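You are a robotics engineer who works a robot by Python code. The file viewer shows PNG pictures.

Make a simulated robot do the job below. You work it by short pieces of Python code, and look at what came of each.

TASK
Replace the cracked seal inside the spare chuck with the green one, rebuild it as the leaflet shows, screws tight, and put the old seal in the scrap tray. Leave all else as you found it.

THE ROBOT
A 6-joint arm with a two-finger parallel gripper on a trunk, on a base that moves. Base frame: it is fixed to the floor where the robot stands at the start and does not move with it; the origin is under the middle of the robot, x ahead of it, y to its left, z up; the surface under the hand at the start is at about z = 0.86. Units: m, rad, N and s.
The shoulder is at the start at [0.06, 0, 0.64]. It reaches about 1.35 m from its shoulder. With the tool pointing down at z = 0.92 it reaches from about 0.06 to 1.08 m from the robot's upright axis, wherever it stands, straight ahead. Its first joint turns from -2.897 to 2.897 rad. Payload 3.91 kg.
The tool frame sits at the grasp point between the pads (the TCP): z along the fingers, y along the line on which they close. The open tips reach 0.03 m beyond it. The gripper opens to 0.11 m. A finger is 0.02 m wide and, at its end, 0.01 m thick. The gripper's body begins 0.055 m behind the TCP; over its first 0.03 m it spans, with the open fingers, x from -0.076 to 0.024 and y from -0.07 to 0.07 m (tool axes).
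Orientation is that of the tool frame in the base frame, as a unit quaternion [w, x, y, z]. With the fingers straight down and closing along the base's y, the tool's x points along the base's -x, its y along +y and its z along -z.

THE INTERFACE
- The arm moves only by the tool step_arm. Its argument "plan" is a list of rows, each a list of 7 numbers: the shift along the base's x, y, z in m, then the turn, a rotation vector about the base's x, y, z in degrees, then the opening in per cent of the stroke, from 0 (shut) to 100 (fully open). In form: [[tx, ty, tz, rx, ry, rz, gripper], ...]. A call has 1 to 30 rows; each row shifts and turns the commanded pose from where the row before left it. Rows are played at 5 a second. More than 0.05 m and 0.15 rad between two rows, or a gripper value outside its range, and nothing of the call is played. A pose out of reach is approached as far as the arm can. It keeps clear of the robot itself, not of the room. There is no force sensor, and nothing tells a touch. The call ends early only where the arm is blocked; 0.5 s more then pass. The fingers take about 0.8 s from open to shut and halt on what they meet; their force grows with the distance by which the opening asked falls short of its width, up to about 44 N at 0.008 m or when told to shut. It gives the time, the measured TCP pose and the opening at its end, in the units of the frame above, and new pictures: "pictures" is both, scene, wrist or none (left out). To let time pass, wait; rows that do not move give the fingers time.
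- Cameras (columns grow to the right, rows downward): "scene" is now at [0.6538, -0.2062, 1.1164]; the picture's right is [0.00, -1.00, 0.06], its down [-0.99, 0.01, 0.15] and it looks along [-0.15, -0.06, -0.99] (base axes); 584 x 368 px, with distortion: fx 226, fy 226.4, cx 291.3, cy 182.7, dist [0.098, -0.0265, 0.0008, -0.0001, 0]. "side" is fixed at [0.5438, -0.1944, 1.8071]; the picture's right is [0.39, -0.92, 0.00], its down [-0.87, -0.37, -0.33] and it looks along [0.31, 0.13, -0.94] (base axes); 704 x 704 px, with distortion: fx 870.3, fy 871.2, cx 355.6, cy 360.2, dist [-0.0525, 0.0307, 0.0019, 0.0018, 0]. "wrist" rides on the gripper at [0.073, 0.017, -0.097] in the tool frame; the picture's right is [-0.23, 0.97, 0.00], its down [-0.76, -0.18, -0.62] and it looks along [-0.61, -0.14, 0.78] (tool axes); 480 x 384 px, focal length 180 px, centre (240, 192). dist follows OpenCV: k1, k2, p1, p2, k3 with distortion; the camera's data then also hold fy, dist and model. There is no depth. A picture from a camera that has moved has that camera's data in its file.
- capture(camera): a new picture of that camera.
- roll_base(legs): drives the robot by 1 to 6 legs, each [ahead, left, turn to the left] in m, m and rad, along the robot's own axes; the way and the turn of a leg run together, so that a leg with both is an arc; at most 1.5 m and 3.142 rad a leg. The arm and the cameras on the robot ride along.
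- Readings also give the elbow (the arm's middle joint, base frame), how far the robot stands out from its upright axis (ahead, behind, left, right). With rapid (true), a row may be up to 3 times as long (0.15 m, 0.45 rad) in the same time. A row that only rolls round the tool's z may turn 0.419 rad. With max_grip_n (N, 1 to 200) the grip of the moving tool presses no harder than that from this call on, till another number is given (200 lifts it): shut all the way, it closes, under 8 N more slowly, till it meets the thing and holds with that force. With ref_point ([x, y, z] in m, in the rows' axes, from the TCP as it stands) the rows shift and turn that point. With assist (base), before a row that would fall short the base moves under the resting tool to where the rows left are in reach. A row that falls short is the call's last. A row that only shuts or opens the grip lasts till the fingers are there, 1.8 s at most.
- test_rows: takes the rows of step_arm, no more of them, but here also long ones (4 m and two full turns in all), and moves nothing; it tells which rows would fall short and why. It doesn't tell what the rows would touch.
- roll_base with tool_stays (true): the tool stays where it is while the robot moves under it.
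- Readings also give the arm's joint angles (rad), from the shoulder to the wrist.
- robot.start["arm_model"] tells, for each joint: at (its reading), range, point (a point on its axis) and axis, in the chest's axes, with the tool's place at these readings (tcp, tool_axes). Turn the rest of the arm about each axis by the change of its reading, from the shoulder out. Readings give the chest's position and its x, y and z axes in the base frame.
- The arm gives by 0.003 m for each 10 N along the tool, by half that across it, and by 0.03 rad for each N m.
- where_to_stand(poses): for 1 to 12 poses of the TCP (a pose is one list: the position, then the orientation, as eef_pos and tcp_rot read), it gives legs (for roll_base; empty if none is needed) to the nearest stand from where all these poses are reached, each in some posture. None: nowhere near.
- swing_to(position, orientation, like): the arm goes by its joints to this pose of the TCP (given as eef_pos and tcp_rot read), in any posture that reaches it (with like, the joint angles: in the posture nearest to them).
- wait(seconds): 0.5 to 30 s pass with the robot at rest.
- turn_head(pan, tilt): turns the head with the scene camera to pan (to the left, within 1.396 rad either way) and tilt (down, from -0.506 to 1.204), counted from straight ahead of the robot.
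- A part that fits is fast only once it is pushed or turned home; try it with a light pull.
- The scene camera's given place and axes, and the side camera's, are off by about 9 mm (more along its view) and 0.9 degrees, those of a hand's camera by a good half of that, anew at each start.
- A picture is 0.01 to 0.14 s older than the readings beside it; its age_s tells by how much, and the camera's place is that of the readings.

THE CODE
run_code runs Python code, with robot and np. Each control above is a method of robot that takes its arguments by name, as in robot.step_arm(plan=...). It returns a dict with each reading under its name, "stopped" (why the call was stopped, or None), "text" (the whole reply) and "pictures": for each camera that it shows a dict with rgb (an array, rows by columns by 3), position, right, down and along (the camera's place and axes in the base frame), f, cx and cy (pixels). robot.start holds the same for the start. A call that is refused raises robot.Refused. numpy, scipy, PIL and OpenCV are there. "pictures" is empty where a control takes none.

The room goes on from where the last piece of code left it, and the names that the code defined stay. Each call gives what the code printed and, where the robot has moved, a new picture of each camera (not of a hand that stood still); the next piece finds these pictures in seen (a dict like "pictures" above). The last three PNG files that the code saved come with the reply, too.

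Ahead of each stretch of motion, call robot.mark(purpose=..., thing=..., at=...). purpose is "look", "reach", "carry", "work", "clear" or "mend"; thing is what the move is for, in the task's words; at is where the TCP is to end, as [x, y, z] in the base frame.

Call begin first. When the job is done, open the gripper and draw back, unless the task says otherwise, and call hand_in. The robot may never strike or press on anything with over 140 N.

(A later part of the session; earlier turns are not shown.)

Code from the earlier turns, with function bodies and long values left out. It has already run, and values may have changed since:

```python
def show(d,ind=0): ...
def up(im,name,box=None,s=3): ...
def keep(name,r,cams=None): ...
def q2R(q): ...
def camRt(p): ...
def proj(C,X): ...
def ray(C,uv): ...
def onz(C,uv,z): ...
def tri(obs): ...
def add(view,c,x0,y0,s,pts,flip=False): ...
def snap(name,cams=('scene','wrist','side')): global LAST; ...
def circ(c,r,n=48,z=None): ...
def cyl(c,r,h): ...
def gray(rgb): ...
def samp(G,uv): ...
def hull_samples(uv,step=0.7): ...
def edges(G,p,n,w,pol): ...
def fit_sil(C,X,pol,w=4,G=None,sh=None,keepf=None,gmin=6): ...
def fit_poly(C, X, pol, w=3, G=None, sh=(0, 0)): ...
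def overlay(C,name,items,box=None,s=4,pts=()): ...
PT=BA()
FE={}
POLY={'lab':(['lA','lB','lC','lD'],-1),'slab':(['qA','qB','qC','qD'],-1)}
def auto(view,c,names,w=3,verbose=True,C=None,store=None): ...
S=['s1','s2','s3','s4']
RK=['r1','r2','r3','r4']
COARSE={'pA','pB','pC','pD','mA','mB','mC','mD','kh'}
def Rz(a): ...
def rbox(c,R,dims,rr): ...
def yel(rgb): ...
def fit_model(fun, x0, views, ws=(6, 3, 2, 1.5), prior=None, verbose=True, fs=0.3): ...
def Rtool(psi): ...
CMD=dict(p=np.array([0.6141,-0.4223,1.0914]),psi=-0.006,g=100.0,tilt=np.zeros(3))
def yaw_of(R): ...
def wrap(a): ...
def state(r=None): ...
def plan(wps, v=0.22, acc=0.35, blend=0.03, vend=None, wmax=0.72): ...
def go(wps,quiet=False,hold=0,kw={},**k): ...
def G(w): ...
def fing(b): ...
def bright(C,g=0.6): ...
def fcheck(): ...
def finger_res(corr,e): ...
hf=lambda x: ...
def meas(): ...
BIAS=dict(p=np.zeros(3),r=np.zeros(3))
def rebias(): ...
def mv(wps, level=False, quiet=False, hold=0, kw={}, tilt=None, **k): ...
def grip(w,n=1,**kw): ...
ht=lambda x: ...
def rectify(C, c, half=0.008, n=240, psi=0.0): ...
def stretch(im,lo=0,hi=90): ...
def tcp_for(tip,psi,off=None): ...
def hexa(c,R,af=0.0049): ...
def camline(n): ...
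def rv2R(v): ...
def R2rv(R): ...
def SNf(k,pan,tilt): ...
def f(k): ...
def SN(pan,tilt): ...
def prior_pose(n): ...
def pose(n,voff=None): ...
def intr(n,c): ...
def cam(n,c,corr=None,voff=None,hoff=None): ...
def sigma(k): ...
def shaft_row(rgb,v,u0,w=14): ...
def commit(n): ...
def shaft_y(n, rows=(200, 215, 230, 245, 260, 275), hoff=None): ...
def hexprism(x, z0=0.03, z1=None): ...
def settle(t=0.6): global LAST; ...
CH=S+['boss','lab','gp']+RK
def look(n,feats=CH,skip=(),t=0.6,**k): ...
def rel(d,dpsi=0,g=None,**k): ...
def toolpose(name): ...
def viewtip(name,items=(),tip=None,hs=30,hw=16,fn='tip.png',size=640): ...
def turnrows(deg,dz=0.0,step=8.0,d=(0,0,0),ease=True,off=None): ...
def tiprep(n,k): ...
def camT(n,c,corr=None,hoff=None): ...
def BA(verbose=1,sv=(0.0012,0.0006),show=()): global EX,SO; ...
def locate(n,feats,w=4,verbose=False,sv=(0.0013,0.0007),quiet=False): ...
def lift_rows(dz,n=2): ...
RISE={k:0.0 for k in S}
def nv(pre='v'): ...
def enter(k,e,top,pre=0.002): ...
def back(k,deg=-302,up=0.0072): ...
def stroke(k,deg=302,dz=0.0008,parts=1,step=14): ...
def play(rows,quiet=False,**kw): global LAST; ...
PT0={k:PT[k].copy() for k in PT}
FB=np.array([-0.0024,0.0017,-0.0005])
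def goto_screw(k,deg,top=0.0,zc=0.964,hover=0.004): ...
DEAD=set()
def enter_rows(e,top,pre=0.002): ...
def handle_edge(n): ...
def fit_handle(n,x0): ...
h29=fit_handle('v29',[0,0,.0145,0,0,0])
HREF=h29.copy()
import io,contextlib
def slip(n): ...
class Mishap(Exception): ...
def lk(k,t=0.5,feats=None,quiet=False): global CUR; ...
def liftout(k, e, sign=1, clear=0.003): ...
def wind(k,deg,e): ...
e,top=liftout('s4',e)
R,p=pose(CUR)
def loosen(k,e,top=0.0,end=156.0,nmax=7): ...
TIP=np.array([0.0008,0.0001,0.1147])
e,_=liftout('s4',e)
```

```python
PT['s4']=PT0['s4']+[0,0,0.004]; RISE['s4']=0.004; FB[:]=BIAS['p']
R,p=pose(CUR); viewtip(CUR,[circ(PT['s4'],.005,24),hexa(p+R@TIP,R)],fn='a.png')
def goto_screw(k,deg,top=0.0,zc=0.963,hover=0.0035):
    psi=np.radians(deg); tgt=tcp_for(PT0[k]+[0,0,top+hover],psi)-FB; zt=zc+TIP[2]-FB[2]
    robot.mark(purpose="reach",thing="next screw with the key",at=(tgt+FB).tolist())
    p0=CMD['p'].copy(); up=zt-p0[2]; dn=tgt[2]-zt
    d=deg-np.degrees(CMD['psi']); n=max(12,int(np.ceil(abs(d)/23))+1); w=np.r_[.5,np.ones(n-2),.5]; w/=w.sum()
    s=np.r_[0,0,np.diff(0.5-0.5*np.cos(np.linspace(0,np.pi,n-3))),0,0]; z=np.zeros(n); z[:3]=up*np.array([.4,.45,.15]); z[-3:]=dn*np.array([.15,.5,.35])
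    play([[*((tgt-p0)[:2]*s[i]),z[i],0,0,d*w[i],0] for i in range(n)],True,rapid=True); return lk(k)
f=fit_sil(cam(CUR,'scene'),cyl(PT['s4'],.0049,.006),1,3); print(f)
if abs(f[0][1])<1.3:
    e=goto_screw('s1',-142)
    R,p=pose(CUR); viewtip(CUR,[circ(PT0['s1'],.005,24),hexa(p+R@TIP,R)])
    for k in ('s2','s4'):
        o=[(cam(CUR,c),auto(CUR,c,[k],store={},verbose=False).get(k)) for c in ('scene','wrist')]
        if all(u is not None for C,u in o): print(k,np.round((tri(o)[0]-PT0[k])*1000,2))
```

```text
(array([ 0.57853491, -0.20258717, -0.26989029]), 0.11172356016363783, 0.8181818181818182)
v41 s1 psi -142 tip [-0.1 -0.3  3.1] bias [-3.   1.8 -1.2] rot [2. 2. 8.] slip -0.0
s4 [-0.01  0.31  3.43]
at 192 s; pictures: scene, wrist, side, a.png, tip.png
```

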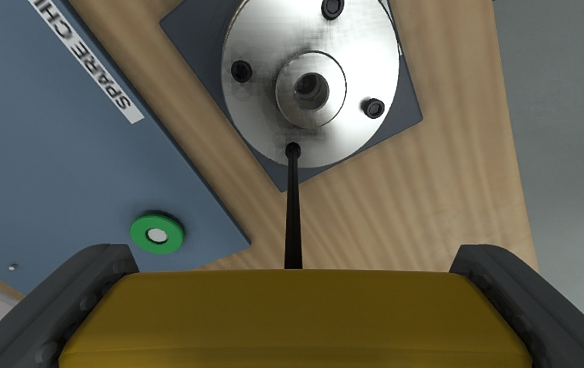

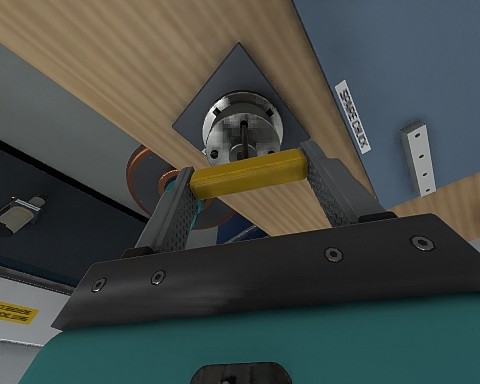

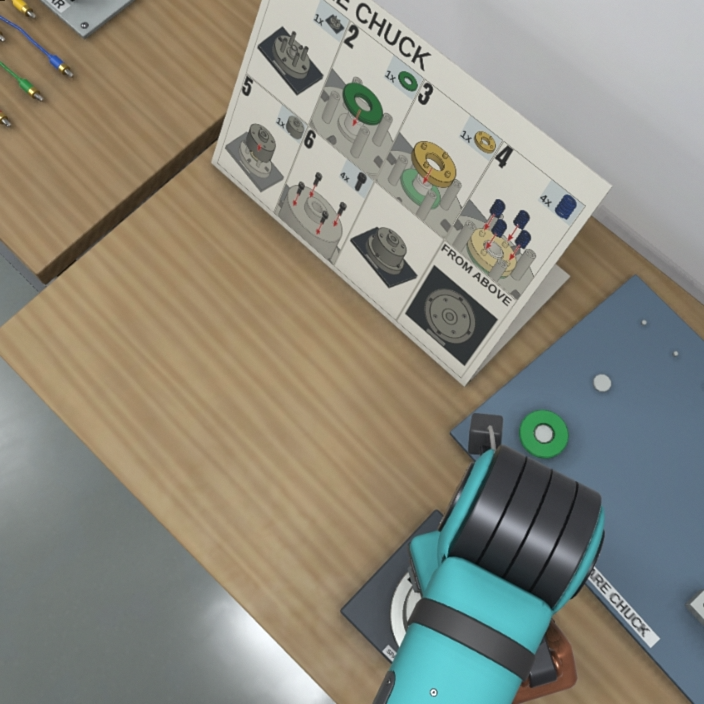

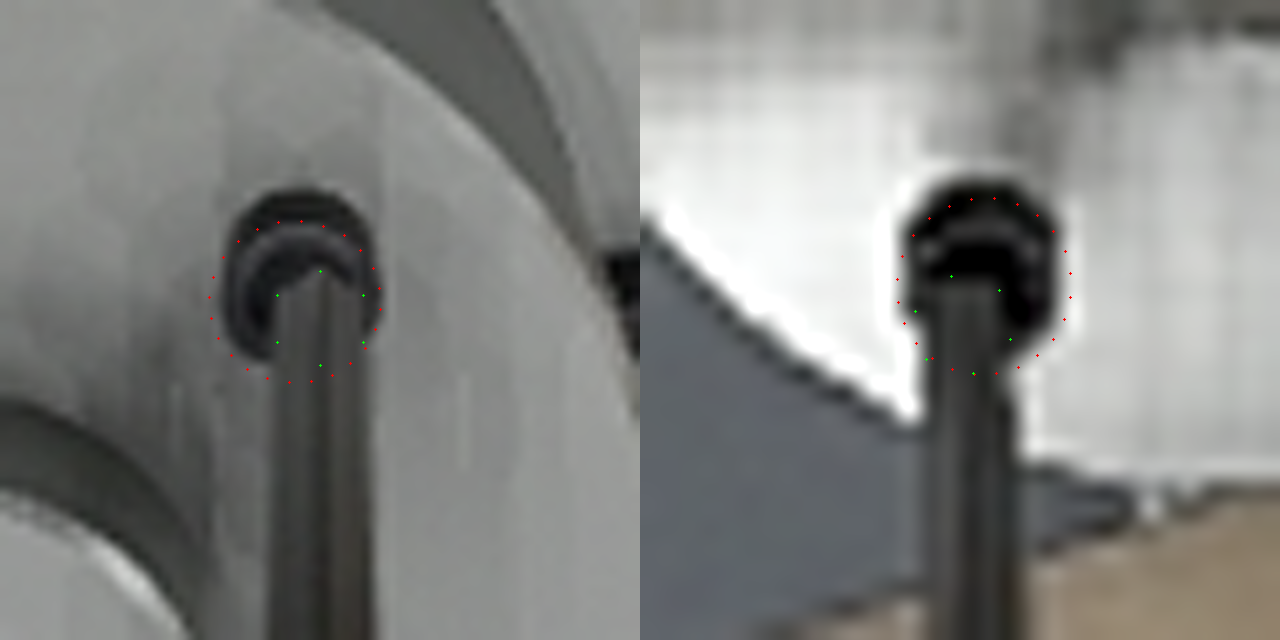

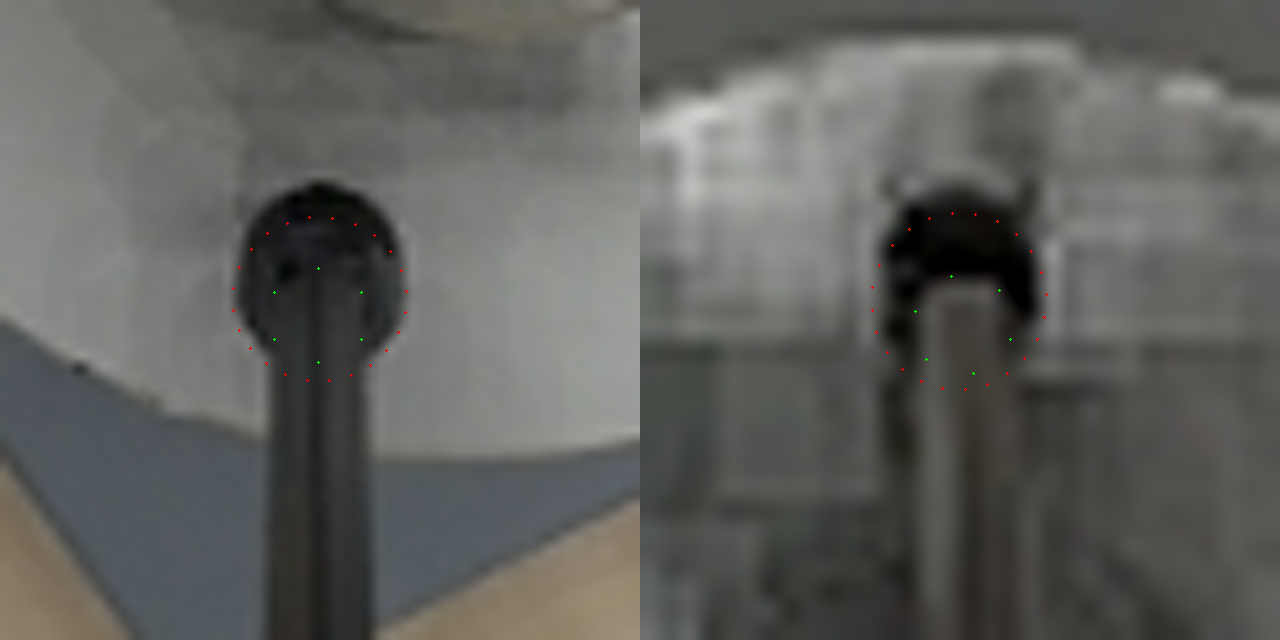

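```python
def loosen(k,e,top=0.0,end=158.0,nmax=7):
    for i in range(nmax):
        if np.hypot(e[0],e[1])>0.0015:
            rel([-e[0],-e[1],0],v=0.02,quiet=True); e=lk(k)
        deg=end-np.degrees(CMD['psi']); raw=top+(deg-2)/360*0.001; exp=min(0.004,raw); last=raw>0.00409
        robot.mark(purpose="work",thing="loosen screw",at=tcp_for(PT0[k]+[0,0,exp-0.0022],np.radians(end)).tolist())
        play(enter_rows(e,top,0.0016)+turnrows(deg,dz=(exp-top)*.8,step=15),True,rapid=True); e=lk(k); top=e[2]+0.00215
        if abs(top-exp)>0.00065: raise Mishap('unexpected height %.4f %.4f'%(top,exp))
        top=exp
        e,_=liftout(k,e)
        if last: break
        e=wind(k,-min(300,60*np.ceil(((0.004-raw)*360000+45)/60)),e)
    PT[k]=PT0[k]+[0,0,0.004]; RISE[k]=0.004
    return e
e=loosen('s1',e)
```

```text
v42 s1 psi 158 tip [-0.1  0.  -1.6] bias [-2.2  1.9  0.3] rot [1. 9. 7.] slip 0.2
v44 s1 psi -144 tip [-0.7 -0.2  2.4] bias [-2.7  2.2 -1.9] rot [1. 2. 3.] slip 0.0
v45 s1 psi 158 tip [-0.  -0.  -0.9] bias [-3.   2.1 -0.5] rot [ 1. -1.  5.] slip 0.2
v47 s1 psi -144 tip [-0.2  0.2  4.2] bias [-3.1  2.2 -2.2] rot [2. 3. 4.] slip -0.1
v48 s1 psi 158 tip [0. 0. 0.] bias [-2.8  1.8 -0.7] rot [7. 6. 2.] slip 0.1
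v50 s1 psi -144 tip [1.7 0.5 5.2] bias [-1.8  2.1 -1.8] rot [1. 2. 8.] slip 0.3
v51 s1 psi -144 tip [-0.1  0.2  5.2] bias [-1.8  2.2 -1.8] rot [1. 2. 2.] slip -0.0
v52 s1 psi 158 tip [-0.  -0.1  0.7] bias [-2.8  2.2 -0.5] rot [ 1. -6.  8.] slip 0.0
v54 s1 psi -144 tip [-0.1  0.7  7.2] bias [-3.2  2.2 -0.7] rot [-1. -1.  8.] slip -0.0
v55 s1 psi 158 tip [ 0.1 -0.4  1.5] bias [-2.6  2.   0.7] rot [-3.  3.  1.] slip 0.2
at 250 s; pictures: scene, wrist, side
```

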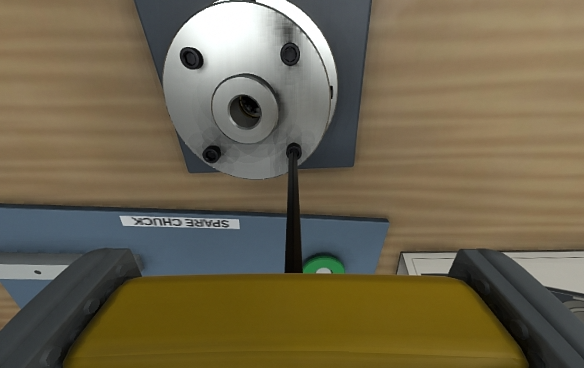

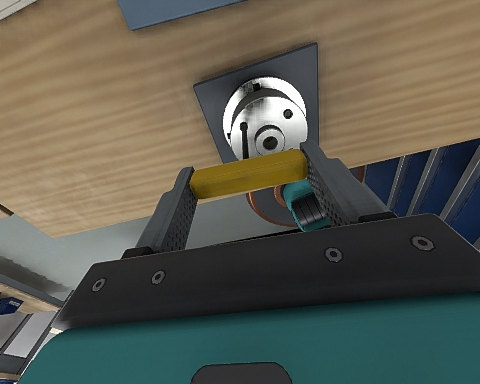

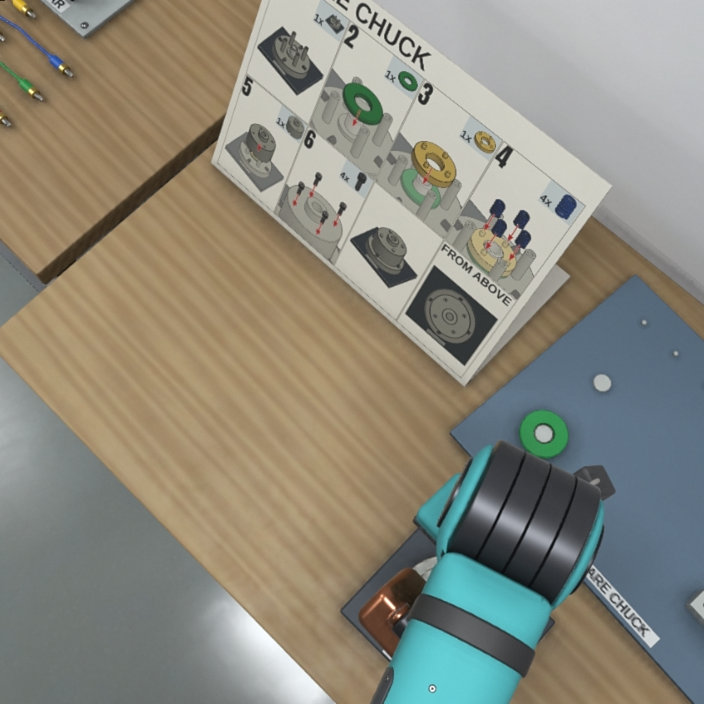

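```python
e=goto_screw('s3',-142)
if np.hypot(e[0],e[1])<0.003: e=loosen('s3',e,end=157.0)
```

```text
v57 s3 psi -142 tip [-1.4  0.   3.8] bias [-2.9  1.2 -1.3] rot [ 1. -1.  7.] slip 0.3
v58 s3 psi 157 tip [-0.  -0.1 -1.5] bias [-2.7  1.4  0.3] rot [-2.  2.  4.] slip -0.5
v60 s3 psi -145 tip [-1.1  0.5  3.5] bias [-2.9  2.3 -1.9] rot [1. 2. 6.] slip 0.3
v61 s3 psi 157 tip [-0.1 -0.1 -0.6] bias [-3.1  1.8 -0.1] rot [5. 1. 9.] slip -0.3
v63 s3 psi -145 tip [-1.2  0.8  4.1] bias [-2.9  2.2 -2.1] rot [1. 3. 6.] slip -0.1
v64 s3 psi 157 tip [-0.1 -0.1  0.1] bias [-2.8  2.1 -0.4] rot [ 1.  3. 10.] slip -0.5
v66 s3 psi -145 tip [-0.1  0.7  5.8] bias [-3.   1.4 -1.3] rot [ 3.  1. 11.] slip -0.2
v67 s3 psi 157 tip [-0.1 -0.1  0.9] bias [-3.2  1.2  0.2] rot [4. 1. 6.] slip -0.0
v69 s3 psi -145 tip [ 0.1 -0.5  6.3] bias [-2.7  1.6 -1.3] rot [-0.  1.  8.] slip 0.4
v70 s3 psi 157 tip [ 0.3 -0.3  1.8] bias [-2.3  1.4  0.4] rot [-1.  1.  5.] slip -0.0
at 311 s; pictures: scene, wrist, side
```

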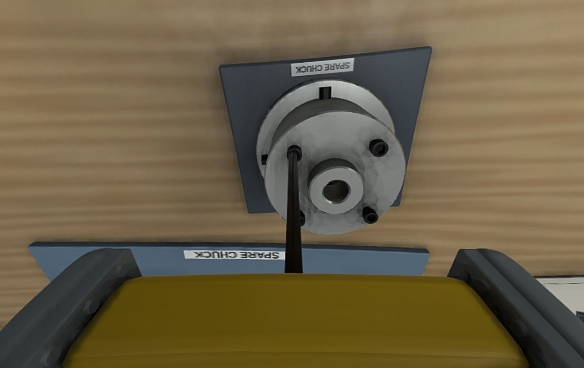

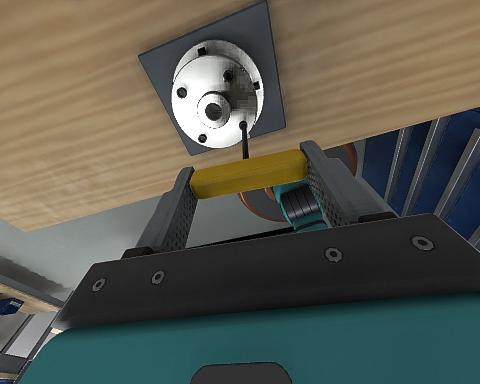

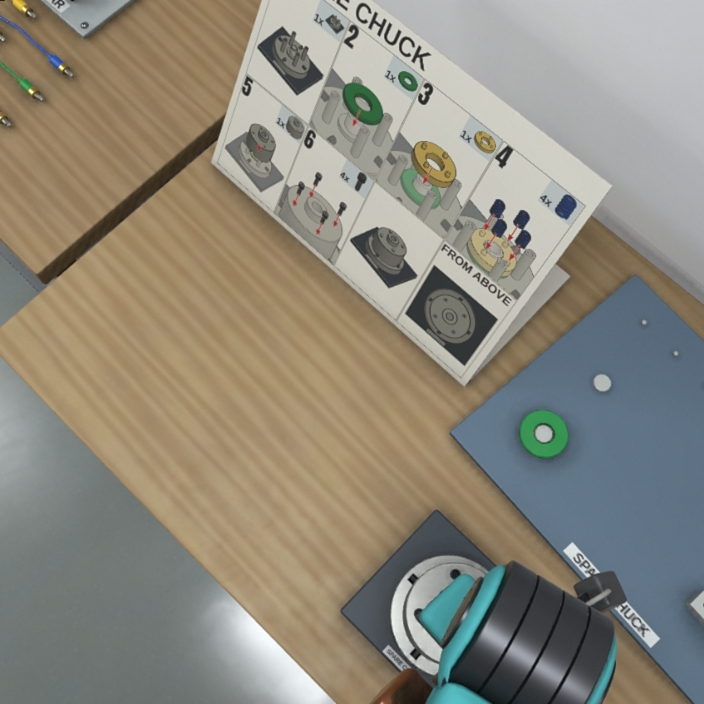

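```python
FE['kh']=('cyl',0.0036,0.0,+1); COARSE.discard('kh')
locate('k4',{'scene':['r1','r2','r4','k4'],'wrist':['k2','k3','k4']})
o=auto('k4','scene',['kh'],store={}); print(onz(cam('k4','scene'),o['kh'],PT['kh'][2]),PT['kh'])
psiB=np.radians(-27.0)
tgt=tcp_for(PT['kh']+[0,0,0.014],psiB)
BIAS['p']=FB+[0,0,0.001]
robot.mark(purpose="carry",thing="hex key back to its block",at=tgt.tolist())
p=pose(CUR)[1]
mv([(p+[0,0,0.028],np.radians(150)),([0.78,-0.57,1.09],np.radians(-5)),(tgt+[0,0,0.02],psiB),(tgt,psiB)],blend=[0.012,0.06,0.015],wmax=0.73)
MAT={'scene':['r1','r2','r3','r4','k4','kh'],'wrist':['k2','k3','k4','kh']}
R,p=look('k5',MAT); tip=p+R@TIP; print(np.round((tip-PT['kh'])*1000,2),slip('k5'))
viewtip('k5',[circ(PT['kh'],.0036,24),hexa(tip,R)])
```

```text
k4 tcp [ 0.831  -0.6393  1.0358] vs cmd [ 244.4 -350.9  -33.7] rot [1.0000e-01 2.7000e+00 3.1246e+03] voff [ 0.1  0.5 -0.1] {'scene': (4, 0.08), 'wrist': (3, 0.15)}
k4 scene kh [0.46 0.56 0.2 ] dr mm 0.13 0.11 1.0 
[ 0.83025058 -0.64038878  0.90934042] [ 0.83072572 -0.64028133  0.90934042]
pos [0.8315, -0.6402, 1.0363] psi -26.7 | err mm [-3.1  1.2 -2.1] rot mrad [0. 0. 5.] | open 0.0789 j6 -0.07 t 317.0 
k5 tcp [ 0.8326 -0.6393  1.0368] vs cmd [-2.   2.1 -1.5] rot [1.1 0.1 6.7] voff [ 0.6 -0.1 -0.3] {'scene': (2, 0.3), 'wrist': (4, 0.07)}
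[ 1.19  1.54 12.79] 0.00021631643814440382
at 318 s; pictures: scene, wrist, side, tip.png
```

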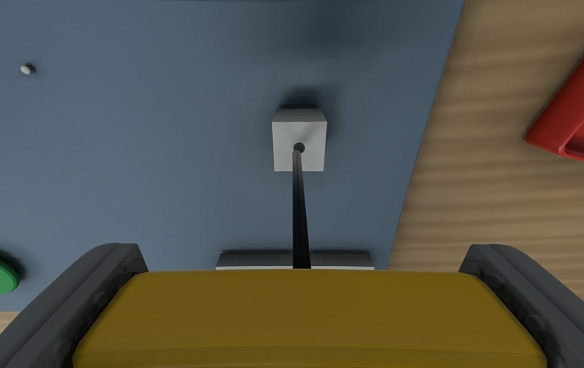

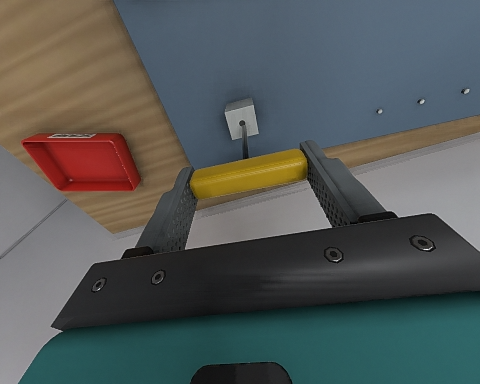

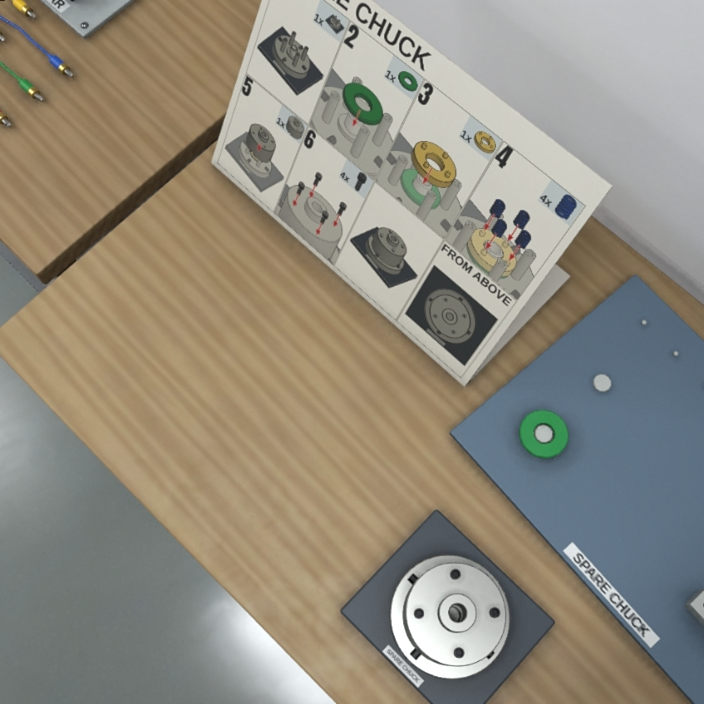

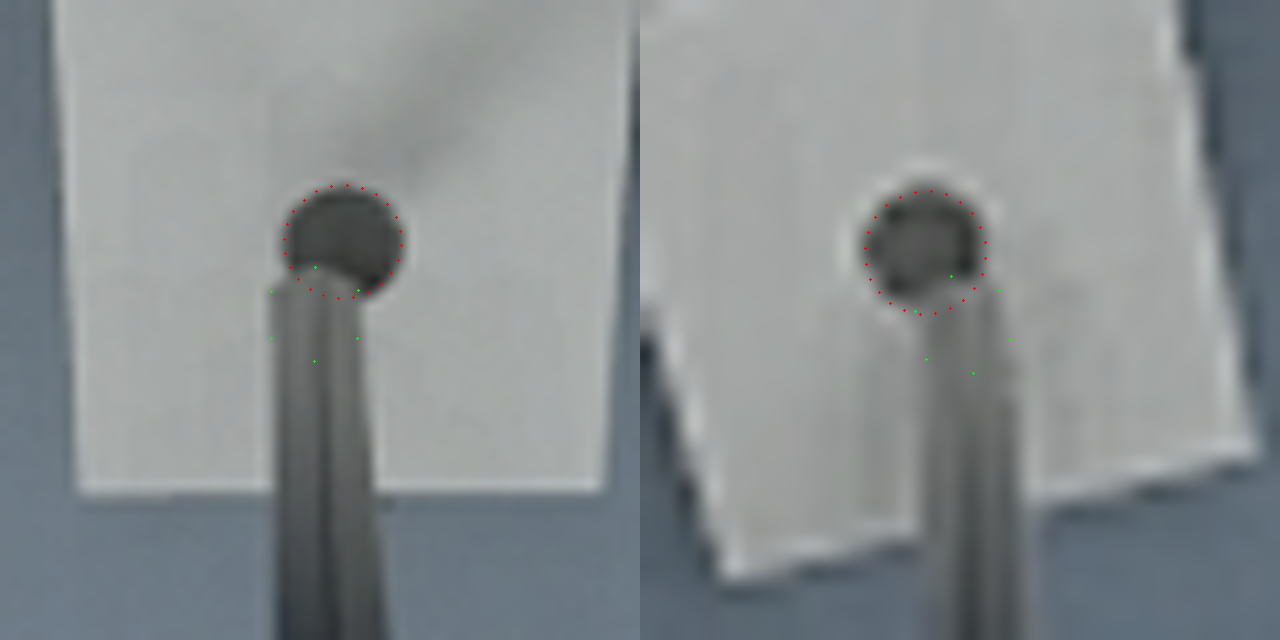

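```python
PT['kh']=np.array([0.8305,-0.6404,0.9093]); 
d=PT['kh']+[0,0,0.003]-tip; d[:2]=[-0.0013,-0.0016]
robot.mark(purpose="carry",thing="hex key back to its block",at=[0.831,-0.640,0.985])
rel(d,v=0.04)
R,p=look('k6',MAT); tip=p+R@TIP; e=tip-PT['kh']; print(np.round(e*1000,2))
viewtip('k6',[circ(PT['kh'],.0036,24),hexa(tip,R)])
if np.hypot(e[0],e[1])<0.0012:
    go([(CMD['p']+[-e[0],-e[1],-0.002],),(CMD['p']+[-e[0],-e[1],-0.009],)],v=0.02,blend=0.001)
    R,p=look('k7',MAT); tip=p+R@TIP; e=tip-PT['kh']; print(np.round(e*1000,2))
```

```text
pos [0.8316, -0.6421, 1.0269] psi -26.7 | err mm [-1.7  0.9 -1.7] rot mrad [0. 0. 5.] | open 0.0789 j6 -0.07 t 318.5 
k6 tcp [ 0.8311 -0.6419  1.0272] vs cmd [-2.3  1.2 -1.4] rot [ 1.5 -0.3  6.4] voff [ 0.2  0.2 -0.1] {'scene': (2, 0.26), 'wrist': (3, 0.19)}
[-0.05 -0.86  3.18]
pos [0.83, -0.6414, 1.0185] psi -26.7 | err mm [-3.4  0.7 -1.1] rot mrad [0. 0. 5.] | open 0.0789 j6 -0.07 t 320.1 
k7 tcp [ 0.831  -0.6415  1.0179] vs cmd [-2.4  0.6 -1.6] rot [ 0.9 -1.   6.3] voff [ 0.7  0.3 -0.1] {'scene': (1, 0.17), 'wrist': (3, 0.2)}
[-0.07 -0.6  -6.08]
at 321 s; pictures: scene, wrist, side, tip.png
```

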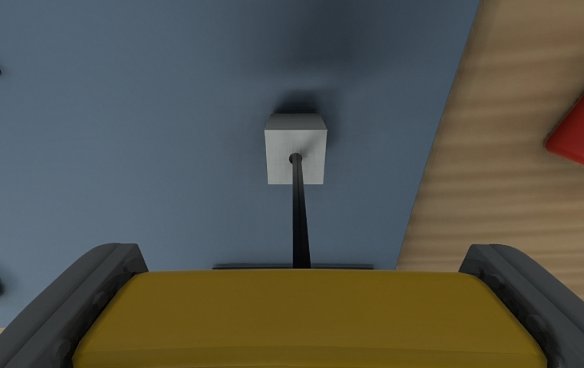

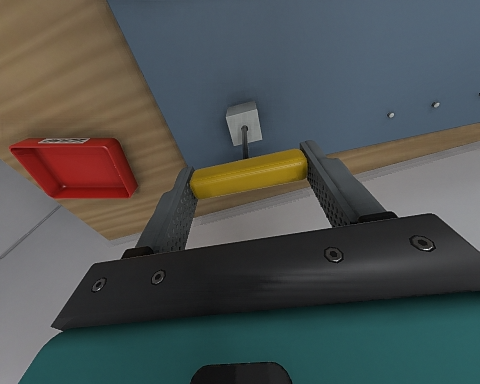

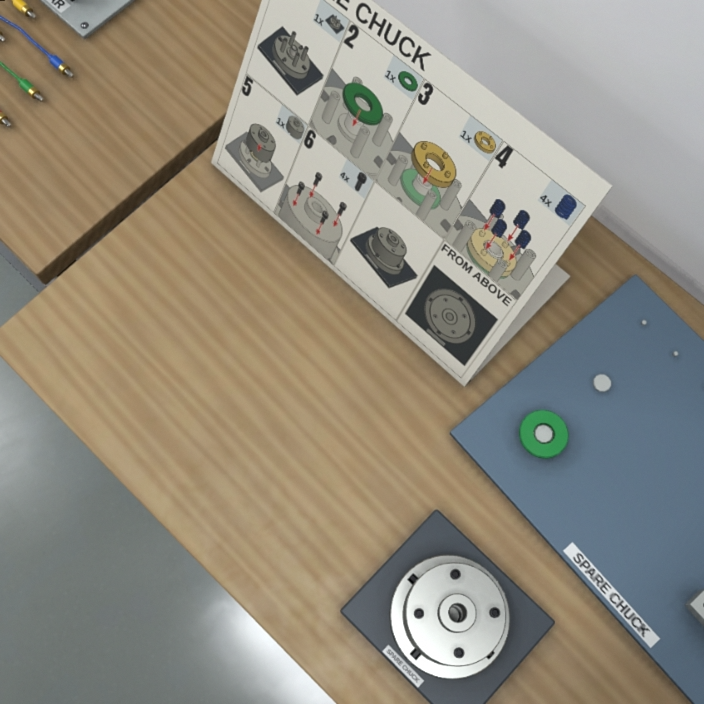

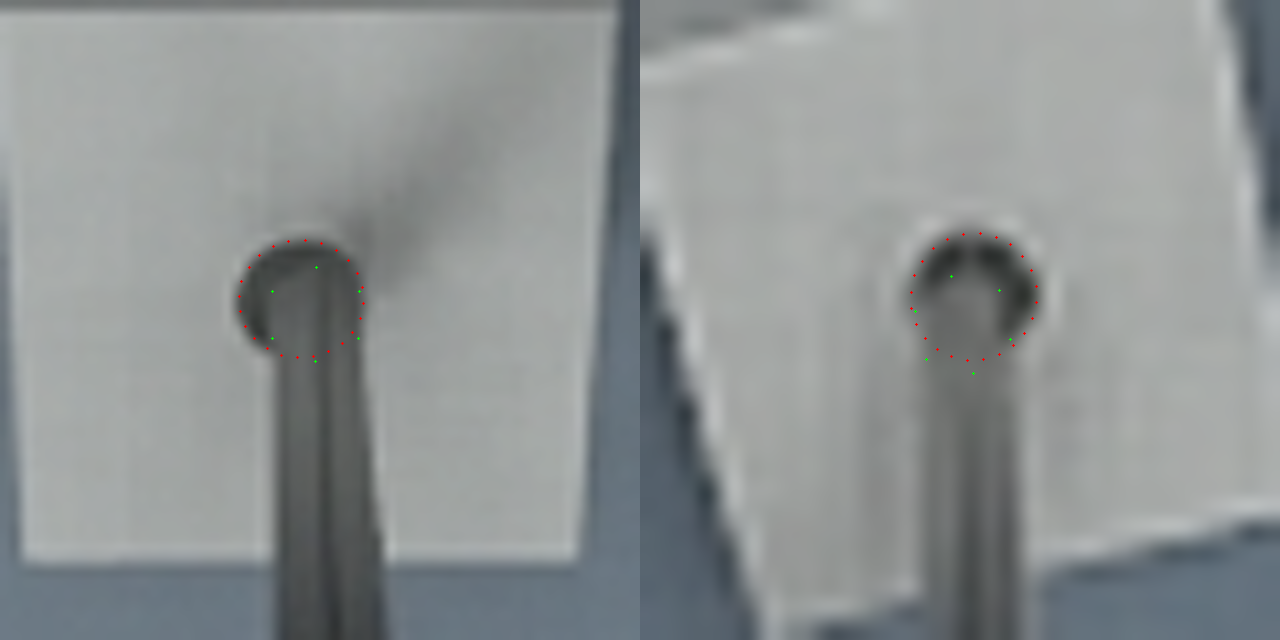

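```python
rel([0,0.0005,-0.0330],v=0.06)
robot.mark(purpose="clear",thing="hex key",at=[0.831,-0.641,1.03])
grip(0.098)
snap('k8',('scene','wrist'))
FT=0.030
psi=np.radians(-48)
tgt=PT['s2']+[0,0,FT+0.014]
BIAS['p']=FB.copy()
robot.mark(purpose="reach",thing="first loose screw",at=tgt.tolist())
mv([([0.829,-0.640,1.035],psiB,G(0.098)),([0.68,-0.38,1.035],psi,G(0.03)),(tgt+[0,0,0.025],psi,G(0.024)),(tgt,psi,G(0.024))],blend=[0.018,0.05,0.02])
R,p=look('p1',CH+['slab'])
for k in S:
    o=[(cam('p1',c),auto('p1',c,[k],store={},verbose=False).get(k)) for c in ('scene','wrist')]
    if all(u is not None for C,u in o): print(k,np.round((tri(o)[0]-PT0[k])*1000,2))
print(np.round(R.T@(PT['s2']-p)*1000,2))
viewtip('p1',[cyl(PT['s2'],.005,.006)],tip=np.array([0,0,0.04]),hs=70,hw=35)
```

```text
pos [0.8313, -0.6414, 0.9852] psi -26.7 | err mm [-2.1  0.2 -1.4] rot mrad [-0. -2.  5.] | open 0.0789 j6 -0.07 t 322.1 
pos [0.831, -0.6408, 0.9853] psi -26.7 | err mm [-2.4  0.8 -1.3] rot mrad [0. 0. 5.] | open 0.0975 j6 -0.07 t 322.8 
pos [0.6323, -0.3049, 0.9964] psi -47.6 | err mm [-2.9  1.3  0.1] rot mrad [-1.  3.  6.] | open 0.0239 j6 0.67 t 327.0 
p1 tcp [ 0.6324 -0.3053  0.9948] vs cmd [-2.8  1.  -1.4] rot [-1.2  1.9  5.9] voff [ 0.6  0.2 -0.1] {'scene': (2, 0.39), 'wrist': (8, 0.19)}
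s1 [0.16 0.08 4.02]
s2 [-0.06 -0.    3.91]
[ 4.000e-02 -3.900e-01  4.398e+01]
at 328 s; pictures: scene, wrist, side, tip.png
```

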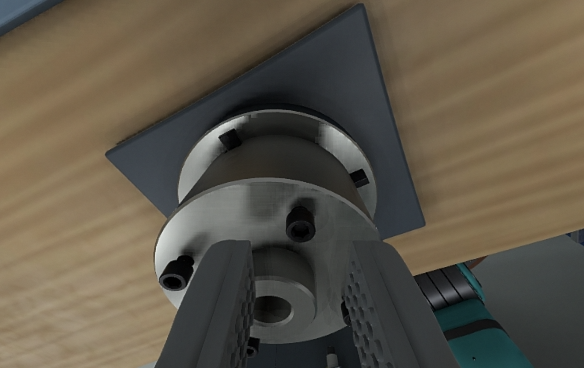

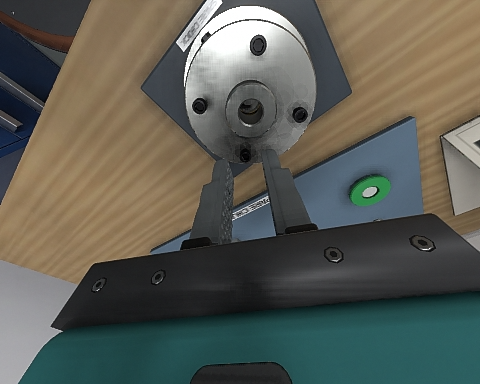

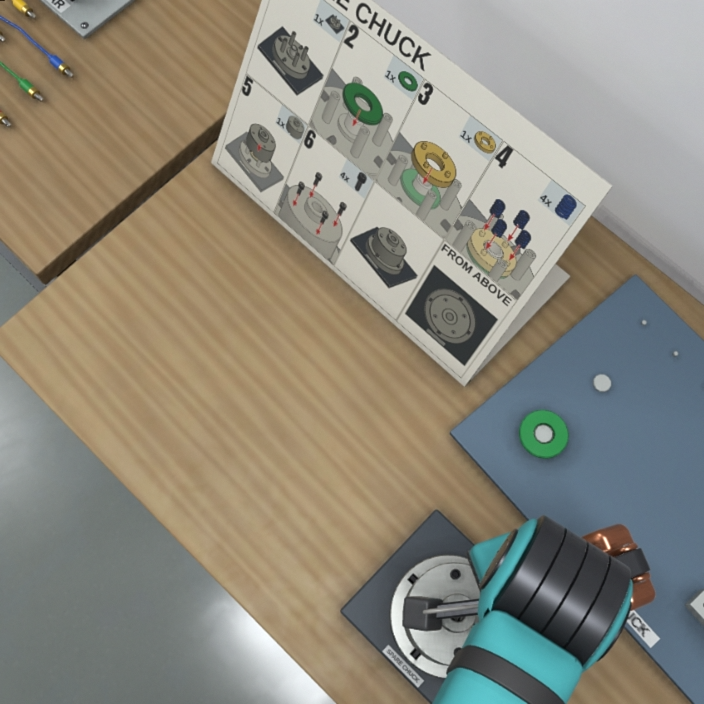

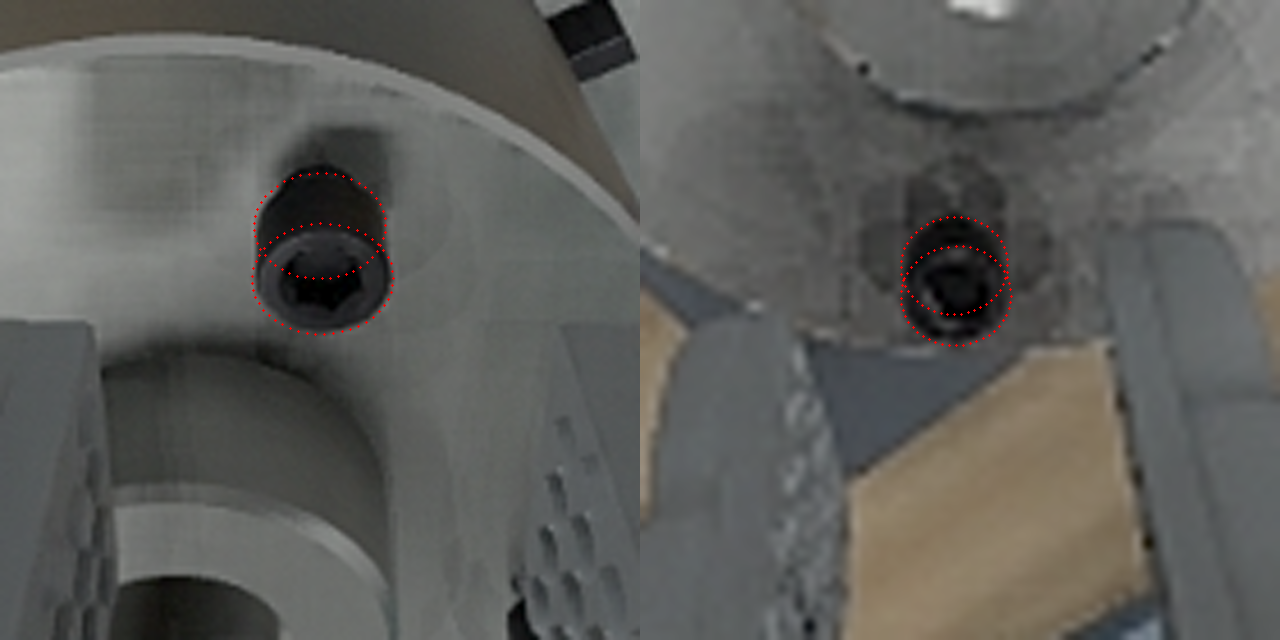

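```python
def tool_err(X,R,p,want): 
    # world shift that brings world point X to tool coordinates want
    return X-(p+R@np.array(want))
d=tool_err(PT['s2'],R,p,[0,0,0.0245])
robot.mark(purpose="reach",thing="first loose screw",at=(p+d).tolist())
rel(d,g=G(0.018),v=0.05,quiet=True)
settle(0.5); snap('p2',('scene','wrist')); R,p=locate('p2',CH+['slab']); print(np.round(R.T@(PT['s2']-p)*1000,2))
grip(0,max_grip_n=20)
robot.mark(purpose="carry",thing="first screw",at=(p+[0,0,0.03]).tolist())
rel([0,0,0.006],v=0.02)
settle(0.5); snap('p3',('scene','wrist')); R,p=locate('p3',[f for f in CH if f!='s2']); 
viewtip('p3',[cyl(p+R@[0,0,.0245],.005,.006),circ(PT0['s2']-[0,0,.006],.0033)],tip=np.array([0,0,0.035]),hs=70,hw=35)
```

```text
p2 tcp [ 0.6319 -0.3042  0.9751] vs cmd [-2.9  2.3 -1.6] rot [-0.7  4.4  6.1] voff [ 0.1  0.3 -0.2] {'scene': (2, 0.57), 'wrist': (7, 0.18)}
[-1.09 -0.76 24.29]
pos [0.6318, -0.3049, 0.9753] psi -47.6 | err mm [-3.   1.6 -1.5] rot mrad [-0.  9.  6.] | open 0.0088 j6 0.67 t 330.3 
pos [0.6319, -0.3039, 0.9796] psi -47.6 | err mm [-2.9  2.6 -3.2] rot mrad [-0.  9.  6.] | open 0.0087 j6 0.67 t 331.2 
p3 tcp [ 0.6314 -0.3047  0.9805] vs cmd [-3.4  1.8 -2.2] rot [0.1 6.8 5.5] voff [-0.3 -0.4  0.2] {'scene': (1, 0.11), 'wrist': (7, 0.47)}
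at 332 s; pictures: scene, wrist, side, tip.png
```

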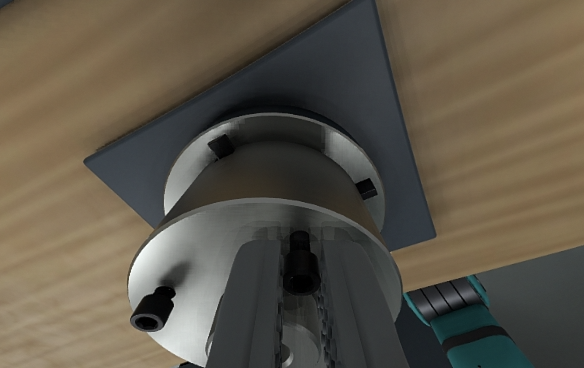

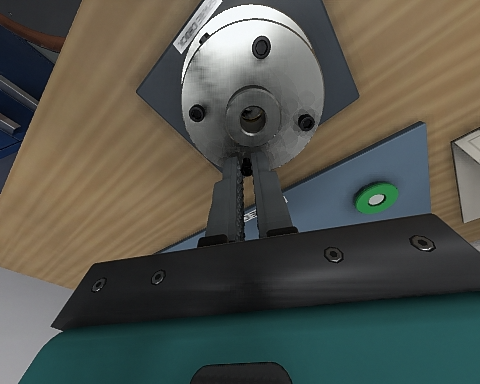

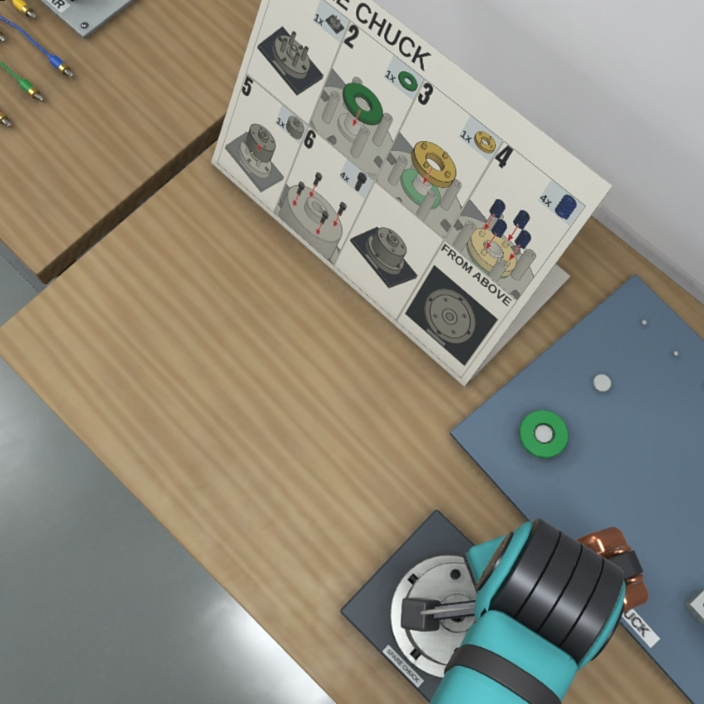

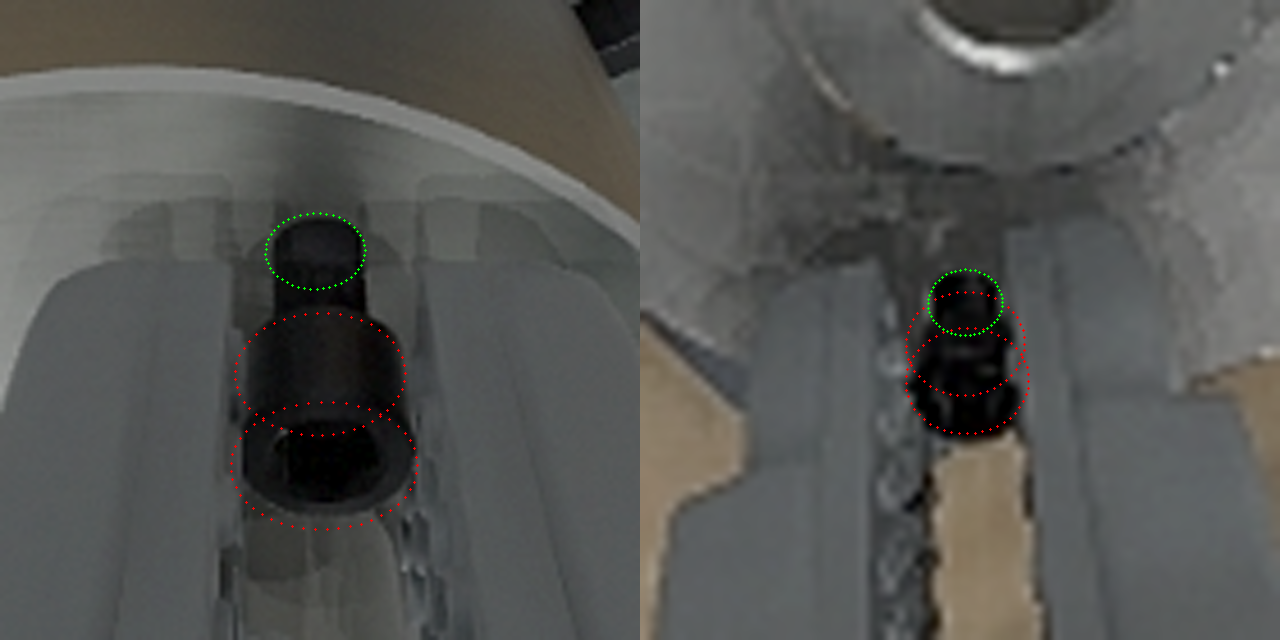

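```python
C=cam('k0','scene')
for k,uv in dict(qr1=(577,724),qr2=(1012,729),qr3=(1004,772),qr4=(585,769)).items(): PT[k]=onz(C,np.array(uv)/2.7,PT['r1'][2])
POLY['rack']=(['qr1','qr2','qr3','qr4'],-1)
for n,c in (('k0','scene'),('h3','scene'),('b2','wrist'),('a3','wrist')):
    o=auto(n,c,['rack'],store={}); print({k:np.round(onz(cam(n,c),u,PT['r1'][2]),4) for k,u in o.items()})
ax=(PT['r1']-PT['r4']); ax/=np.linalg.norm(ax); nx=np.array([ax[1],-ax[0],0]); rc=np.mean([PT[k] for k in RK],0)
print([np.round([(PT[k]-rc)@ax,(PT[k]-rc)@nx],4) for k in POLY['rack'][0]+RK])
BIAS['p']=np.array([-0.0027,0.0018,-0.0016])
tgt=PT['r1']+[0,0,0.058]
robot.mark(purpose="carry",thing="first screw to the rack",at=tgt.tolist())
mv([(p+[0,0,0.035],),(tgt+[0,0,0.045],),(tgt,)],blend=[0.015,0.03])
settle(); snap('p4',('scene','wrist')); R,p=locate('p4',['r2','r3','r4','lab','rack'])
viewtip('p4',[cyl(p+R@[-.0007,0,.0243],.005,.006),circ(PT['r1'],.0033)],tip=np.array([0,0,0.042]),hs=70,hw=35)
```

```text
k0 scene rack [[-0.5, 0.1], [0.7, -0.1], [-0.5, 0.3], [-0.2, 0.4]]
{'qr1': array([ 0.7477, -0.5081,  0.8875]), 'qr2': array([ 0.6767, -0.6501,  0.8875]), 'qr3': array([ 0.6557, -0.6393,  0.8875]), 'qr4': array([ 0.726 , -0.497 ,  0.8875])}
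h3 scene rack [[-0.4, -0.0], [0.4, 0.2], [-0.3, 0.4], [-0.3, 0.2]]
{'qr1': array([ 0.7476, -0.5077,  0.8875]), 'qr2': array([ 0.6766, -0.6506,  0.8875]), 'qr3': array([ 0.6554, -0.6391,  0.8875]), 'qr4': array([ 0.7261, -0.497 ,  0.8875])}
b2 wrist rack [[0.6, -0.1], [-0.7, -0.1], [0.3, -0.4], [-0.1, -0.3]]
{'qr1': array([ 0.7477, -0.5072,  0.8875]), 'qr2': array([ 0.6764, -0.6505,  0.8875]), 'qr3': array([ 0.6554, -0.6389,  0.8875]), 'qr4': array([ 0.7257, -0.4976,  0.8875])}
a3 wrist rack [[-0.5, -0.4], [0.3, 0.2], [-0.4, 0.3], [-0.4, -0.1]]
{'qr1': array([ 0.7477, -0.5075,  0.8875]), 'qr2': array([ 0.6768, -0.6504,  0.8875]), 'qr3': array([ 0.6552, -0.6399,  0.8875]), 'qr4': array([ 0.7262, -0.4969,  0.8875])}
[array([0.0788, 0.0124]), array([-0.0789,  0.0118]), array([-0.0796, -0.0111]), array([ 0.0792, -0.0115]), array([ 0.0675, -0.    ]), array([ 0.0225, -0.    ]), array([-0.0224,  0.    ]), array([-0.0675, -0.    ])]
pos [0.7324, -0.5138, 0.9442] psi -47.6 | err mm [-1.8  1.1 -2.9] rot mrad [-0.  4.  6.] | open 0.0087 j6 0.39 t 334.9 
p4 tcp [ 0.7327 -0.5136  0.9436] vs cmd [-1.5  1.4 -3.4] rot [1.3 4.1 4.3] voff [ 0.7 -0.2 -0.4] {'scene': (5, 0.25), 'wrist': (9, 0.13)}
at 336 s; pictures: scene, wrist, side, tip.png
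```

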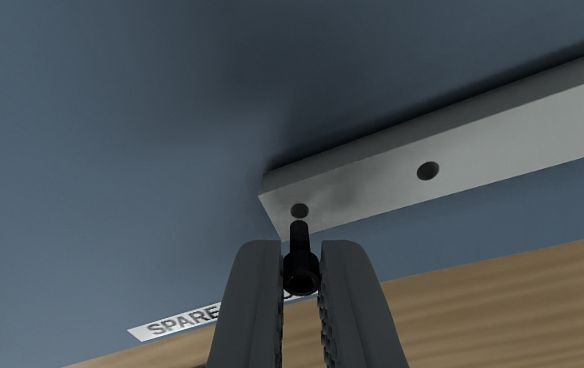

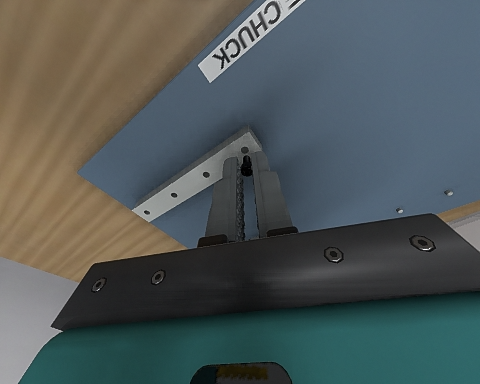

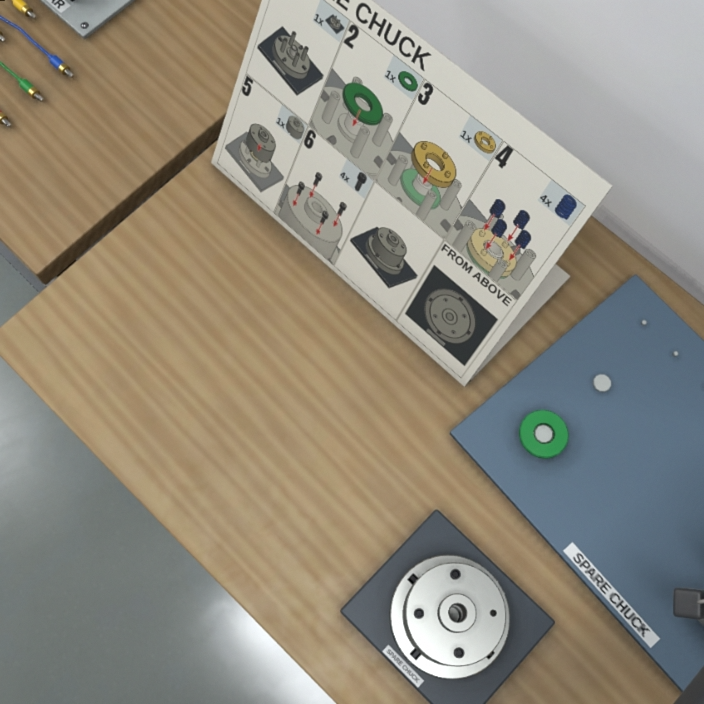

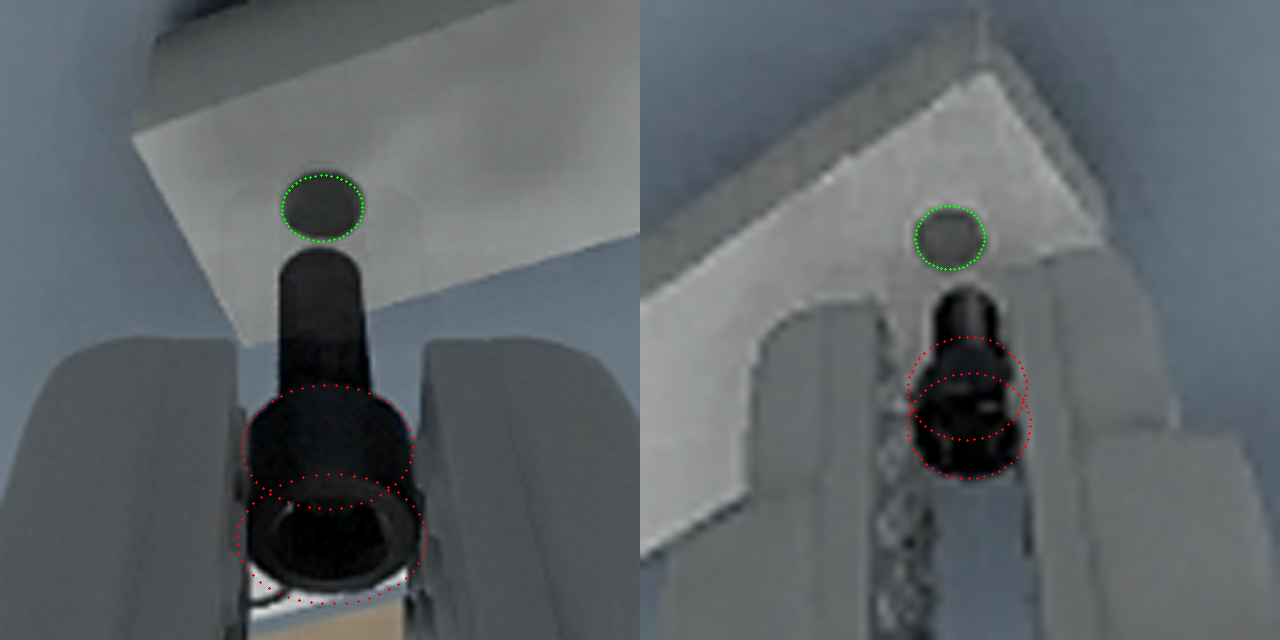

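```python
for k,(a,b) in zip(POLY['rack'][0],[(1,1),(-1,1),(-1,-1),(1,-1)]): PT[k]=rc+ax*a*0.0795+nx*b*0.012
def cylax(a,b,r,n=40):
    a,b=np.array(a),np.array(b); w=(b-a)/np.linalg.norm(b-a); u=np.cross(w,[0,1,0]); u/=np.linalg.norm(u); v=np.cross(w,u)
    t=np.linspace(0,2*np.pi,n,endpoint=False)[:,None]; ring=r*(np.cos(t)*u+np.sin(t)*v); return np.vstack([a+ring,b+ring])
SCR=dict(L=0.014,rs=0.0028,rh=0.0048)
def screw_model(x,L,rs,rh):
    top=np.array(x[:3]); w=np.array([x[3],x[4],1.]); w/=np.linalg.norm(w)
    return [cylax(top+w*.0002,top+w*.0059,rh),cylax(top+w*.006,top+w*(.006+L),rs)],top+w*(.006+L)
def fit_screw(n,x0=(-0.0005,0,0.0243,0,0),free=False,verbose=True):
    vs=[]
    for c in ('scene','wrist'):
        C=camT(n,c); Xh=screw_model(x0,**SCR)[0][0]; vmin=proj(C,Xh)[:,1].min()
        def kf(p,nn,j,vmin=vmin,c=c):
            if j==1: return p[:,1]<vmin+(1 if c=='scene' else -0.5)
            return (nn[:,1]>0.55) if c=='wrist' else ((nn[:,1]>0.3)|((nn[:,1]<-0.2)&(np.abs(nn[:,0])>0.72)))
        vs.append((C,np.log(gray(C['rgb'])+15)*60,1,kf))
    if free:
        x=fit_model(lambda x:screw_model(x,*x[5:])[0],np.r_[x0,list(SCR.values())],vs,ws=(6,3,2,1.5),prior=lambda x:np.array([x[3]/.03,x[4]/.02]),verbose=verbose)
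        return x,screw_model(x,*x[5:])
    x=fit_model(lambda x:screw_model(x,**SCR)[0],x0,vs,ws=(6,3,2,1.5),prior=lambda x:np.array([x[3]/.03,x[4]/.02]),verbose=verbose)
    return x,screw_model(x,**SCR)
x,(mdl,tipT)=fit_screw('p4',free=True); print(np.round(x*1000,2),np.round(tipT*1000,2))
R,p=locate('p4',RK+['lab','rack'])
print('tip-hole',np.round((p+R@tipT-PT['r1'])*1000,2))
viewtip('p4',[p+m@R.T for m in mdl]+[circ(PT['r1'],.0033)],tip=np.array([0,0,0.037]),hs=50,hw=25)
```

```text
fit [-0.0011 -0.      0.0242 -0.01    0.0059  0.0144  0.0029  0.0048] med res 0.11 n 231 [82, 108, 18, 21]
[-1.110e+00 -1.000e-02  2.419e+01 -9.980e+00  5.920e+00  1.443e+01
  2.870e+00  4.770e+00] [-1.31  0.12 44.62]
p4 tcp [ 0.7326 -0.5133  0.9438] vs cmd [-1.6  1.6 -3.2] rot [-0.1  3.8  4.4] voff [ 0.6  0.1 -0.2] {'scene': (6, 0.17), 'wrist': (10, 0.1)}
tip-hole [ 1.92 -1.05 11.74]
at 336 s; pictures: tip.png
```

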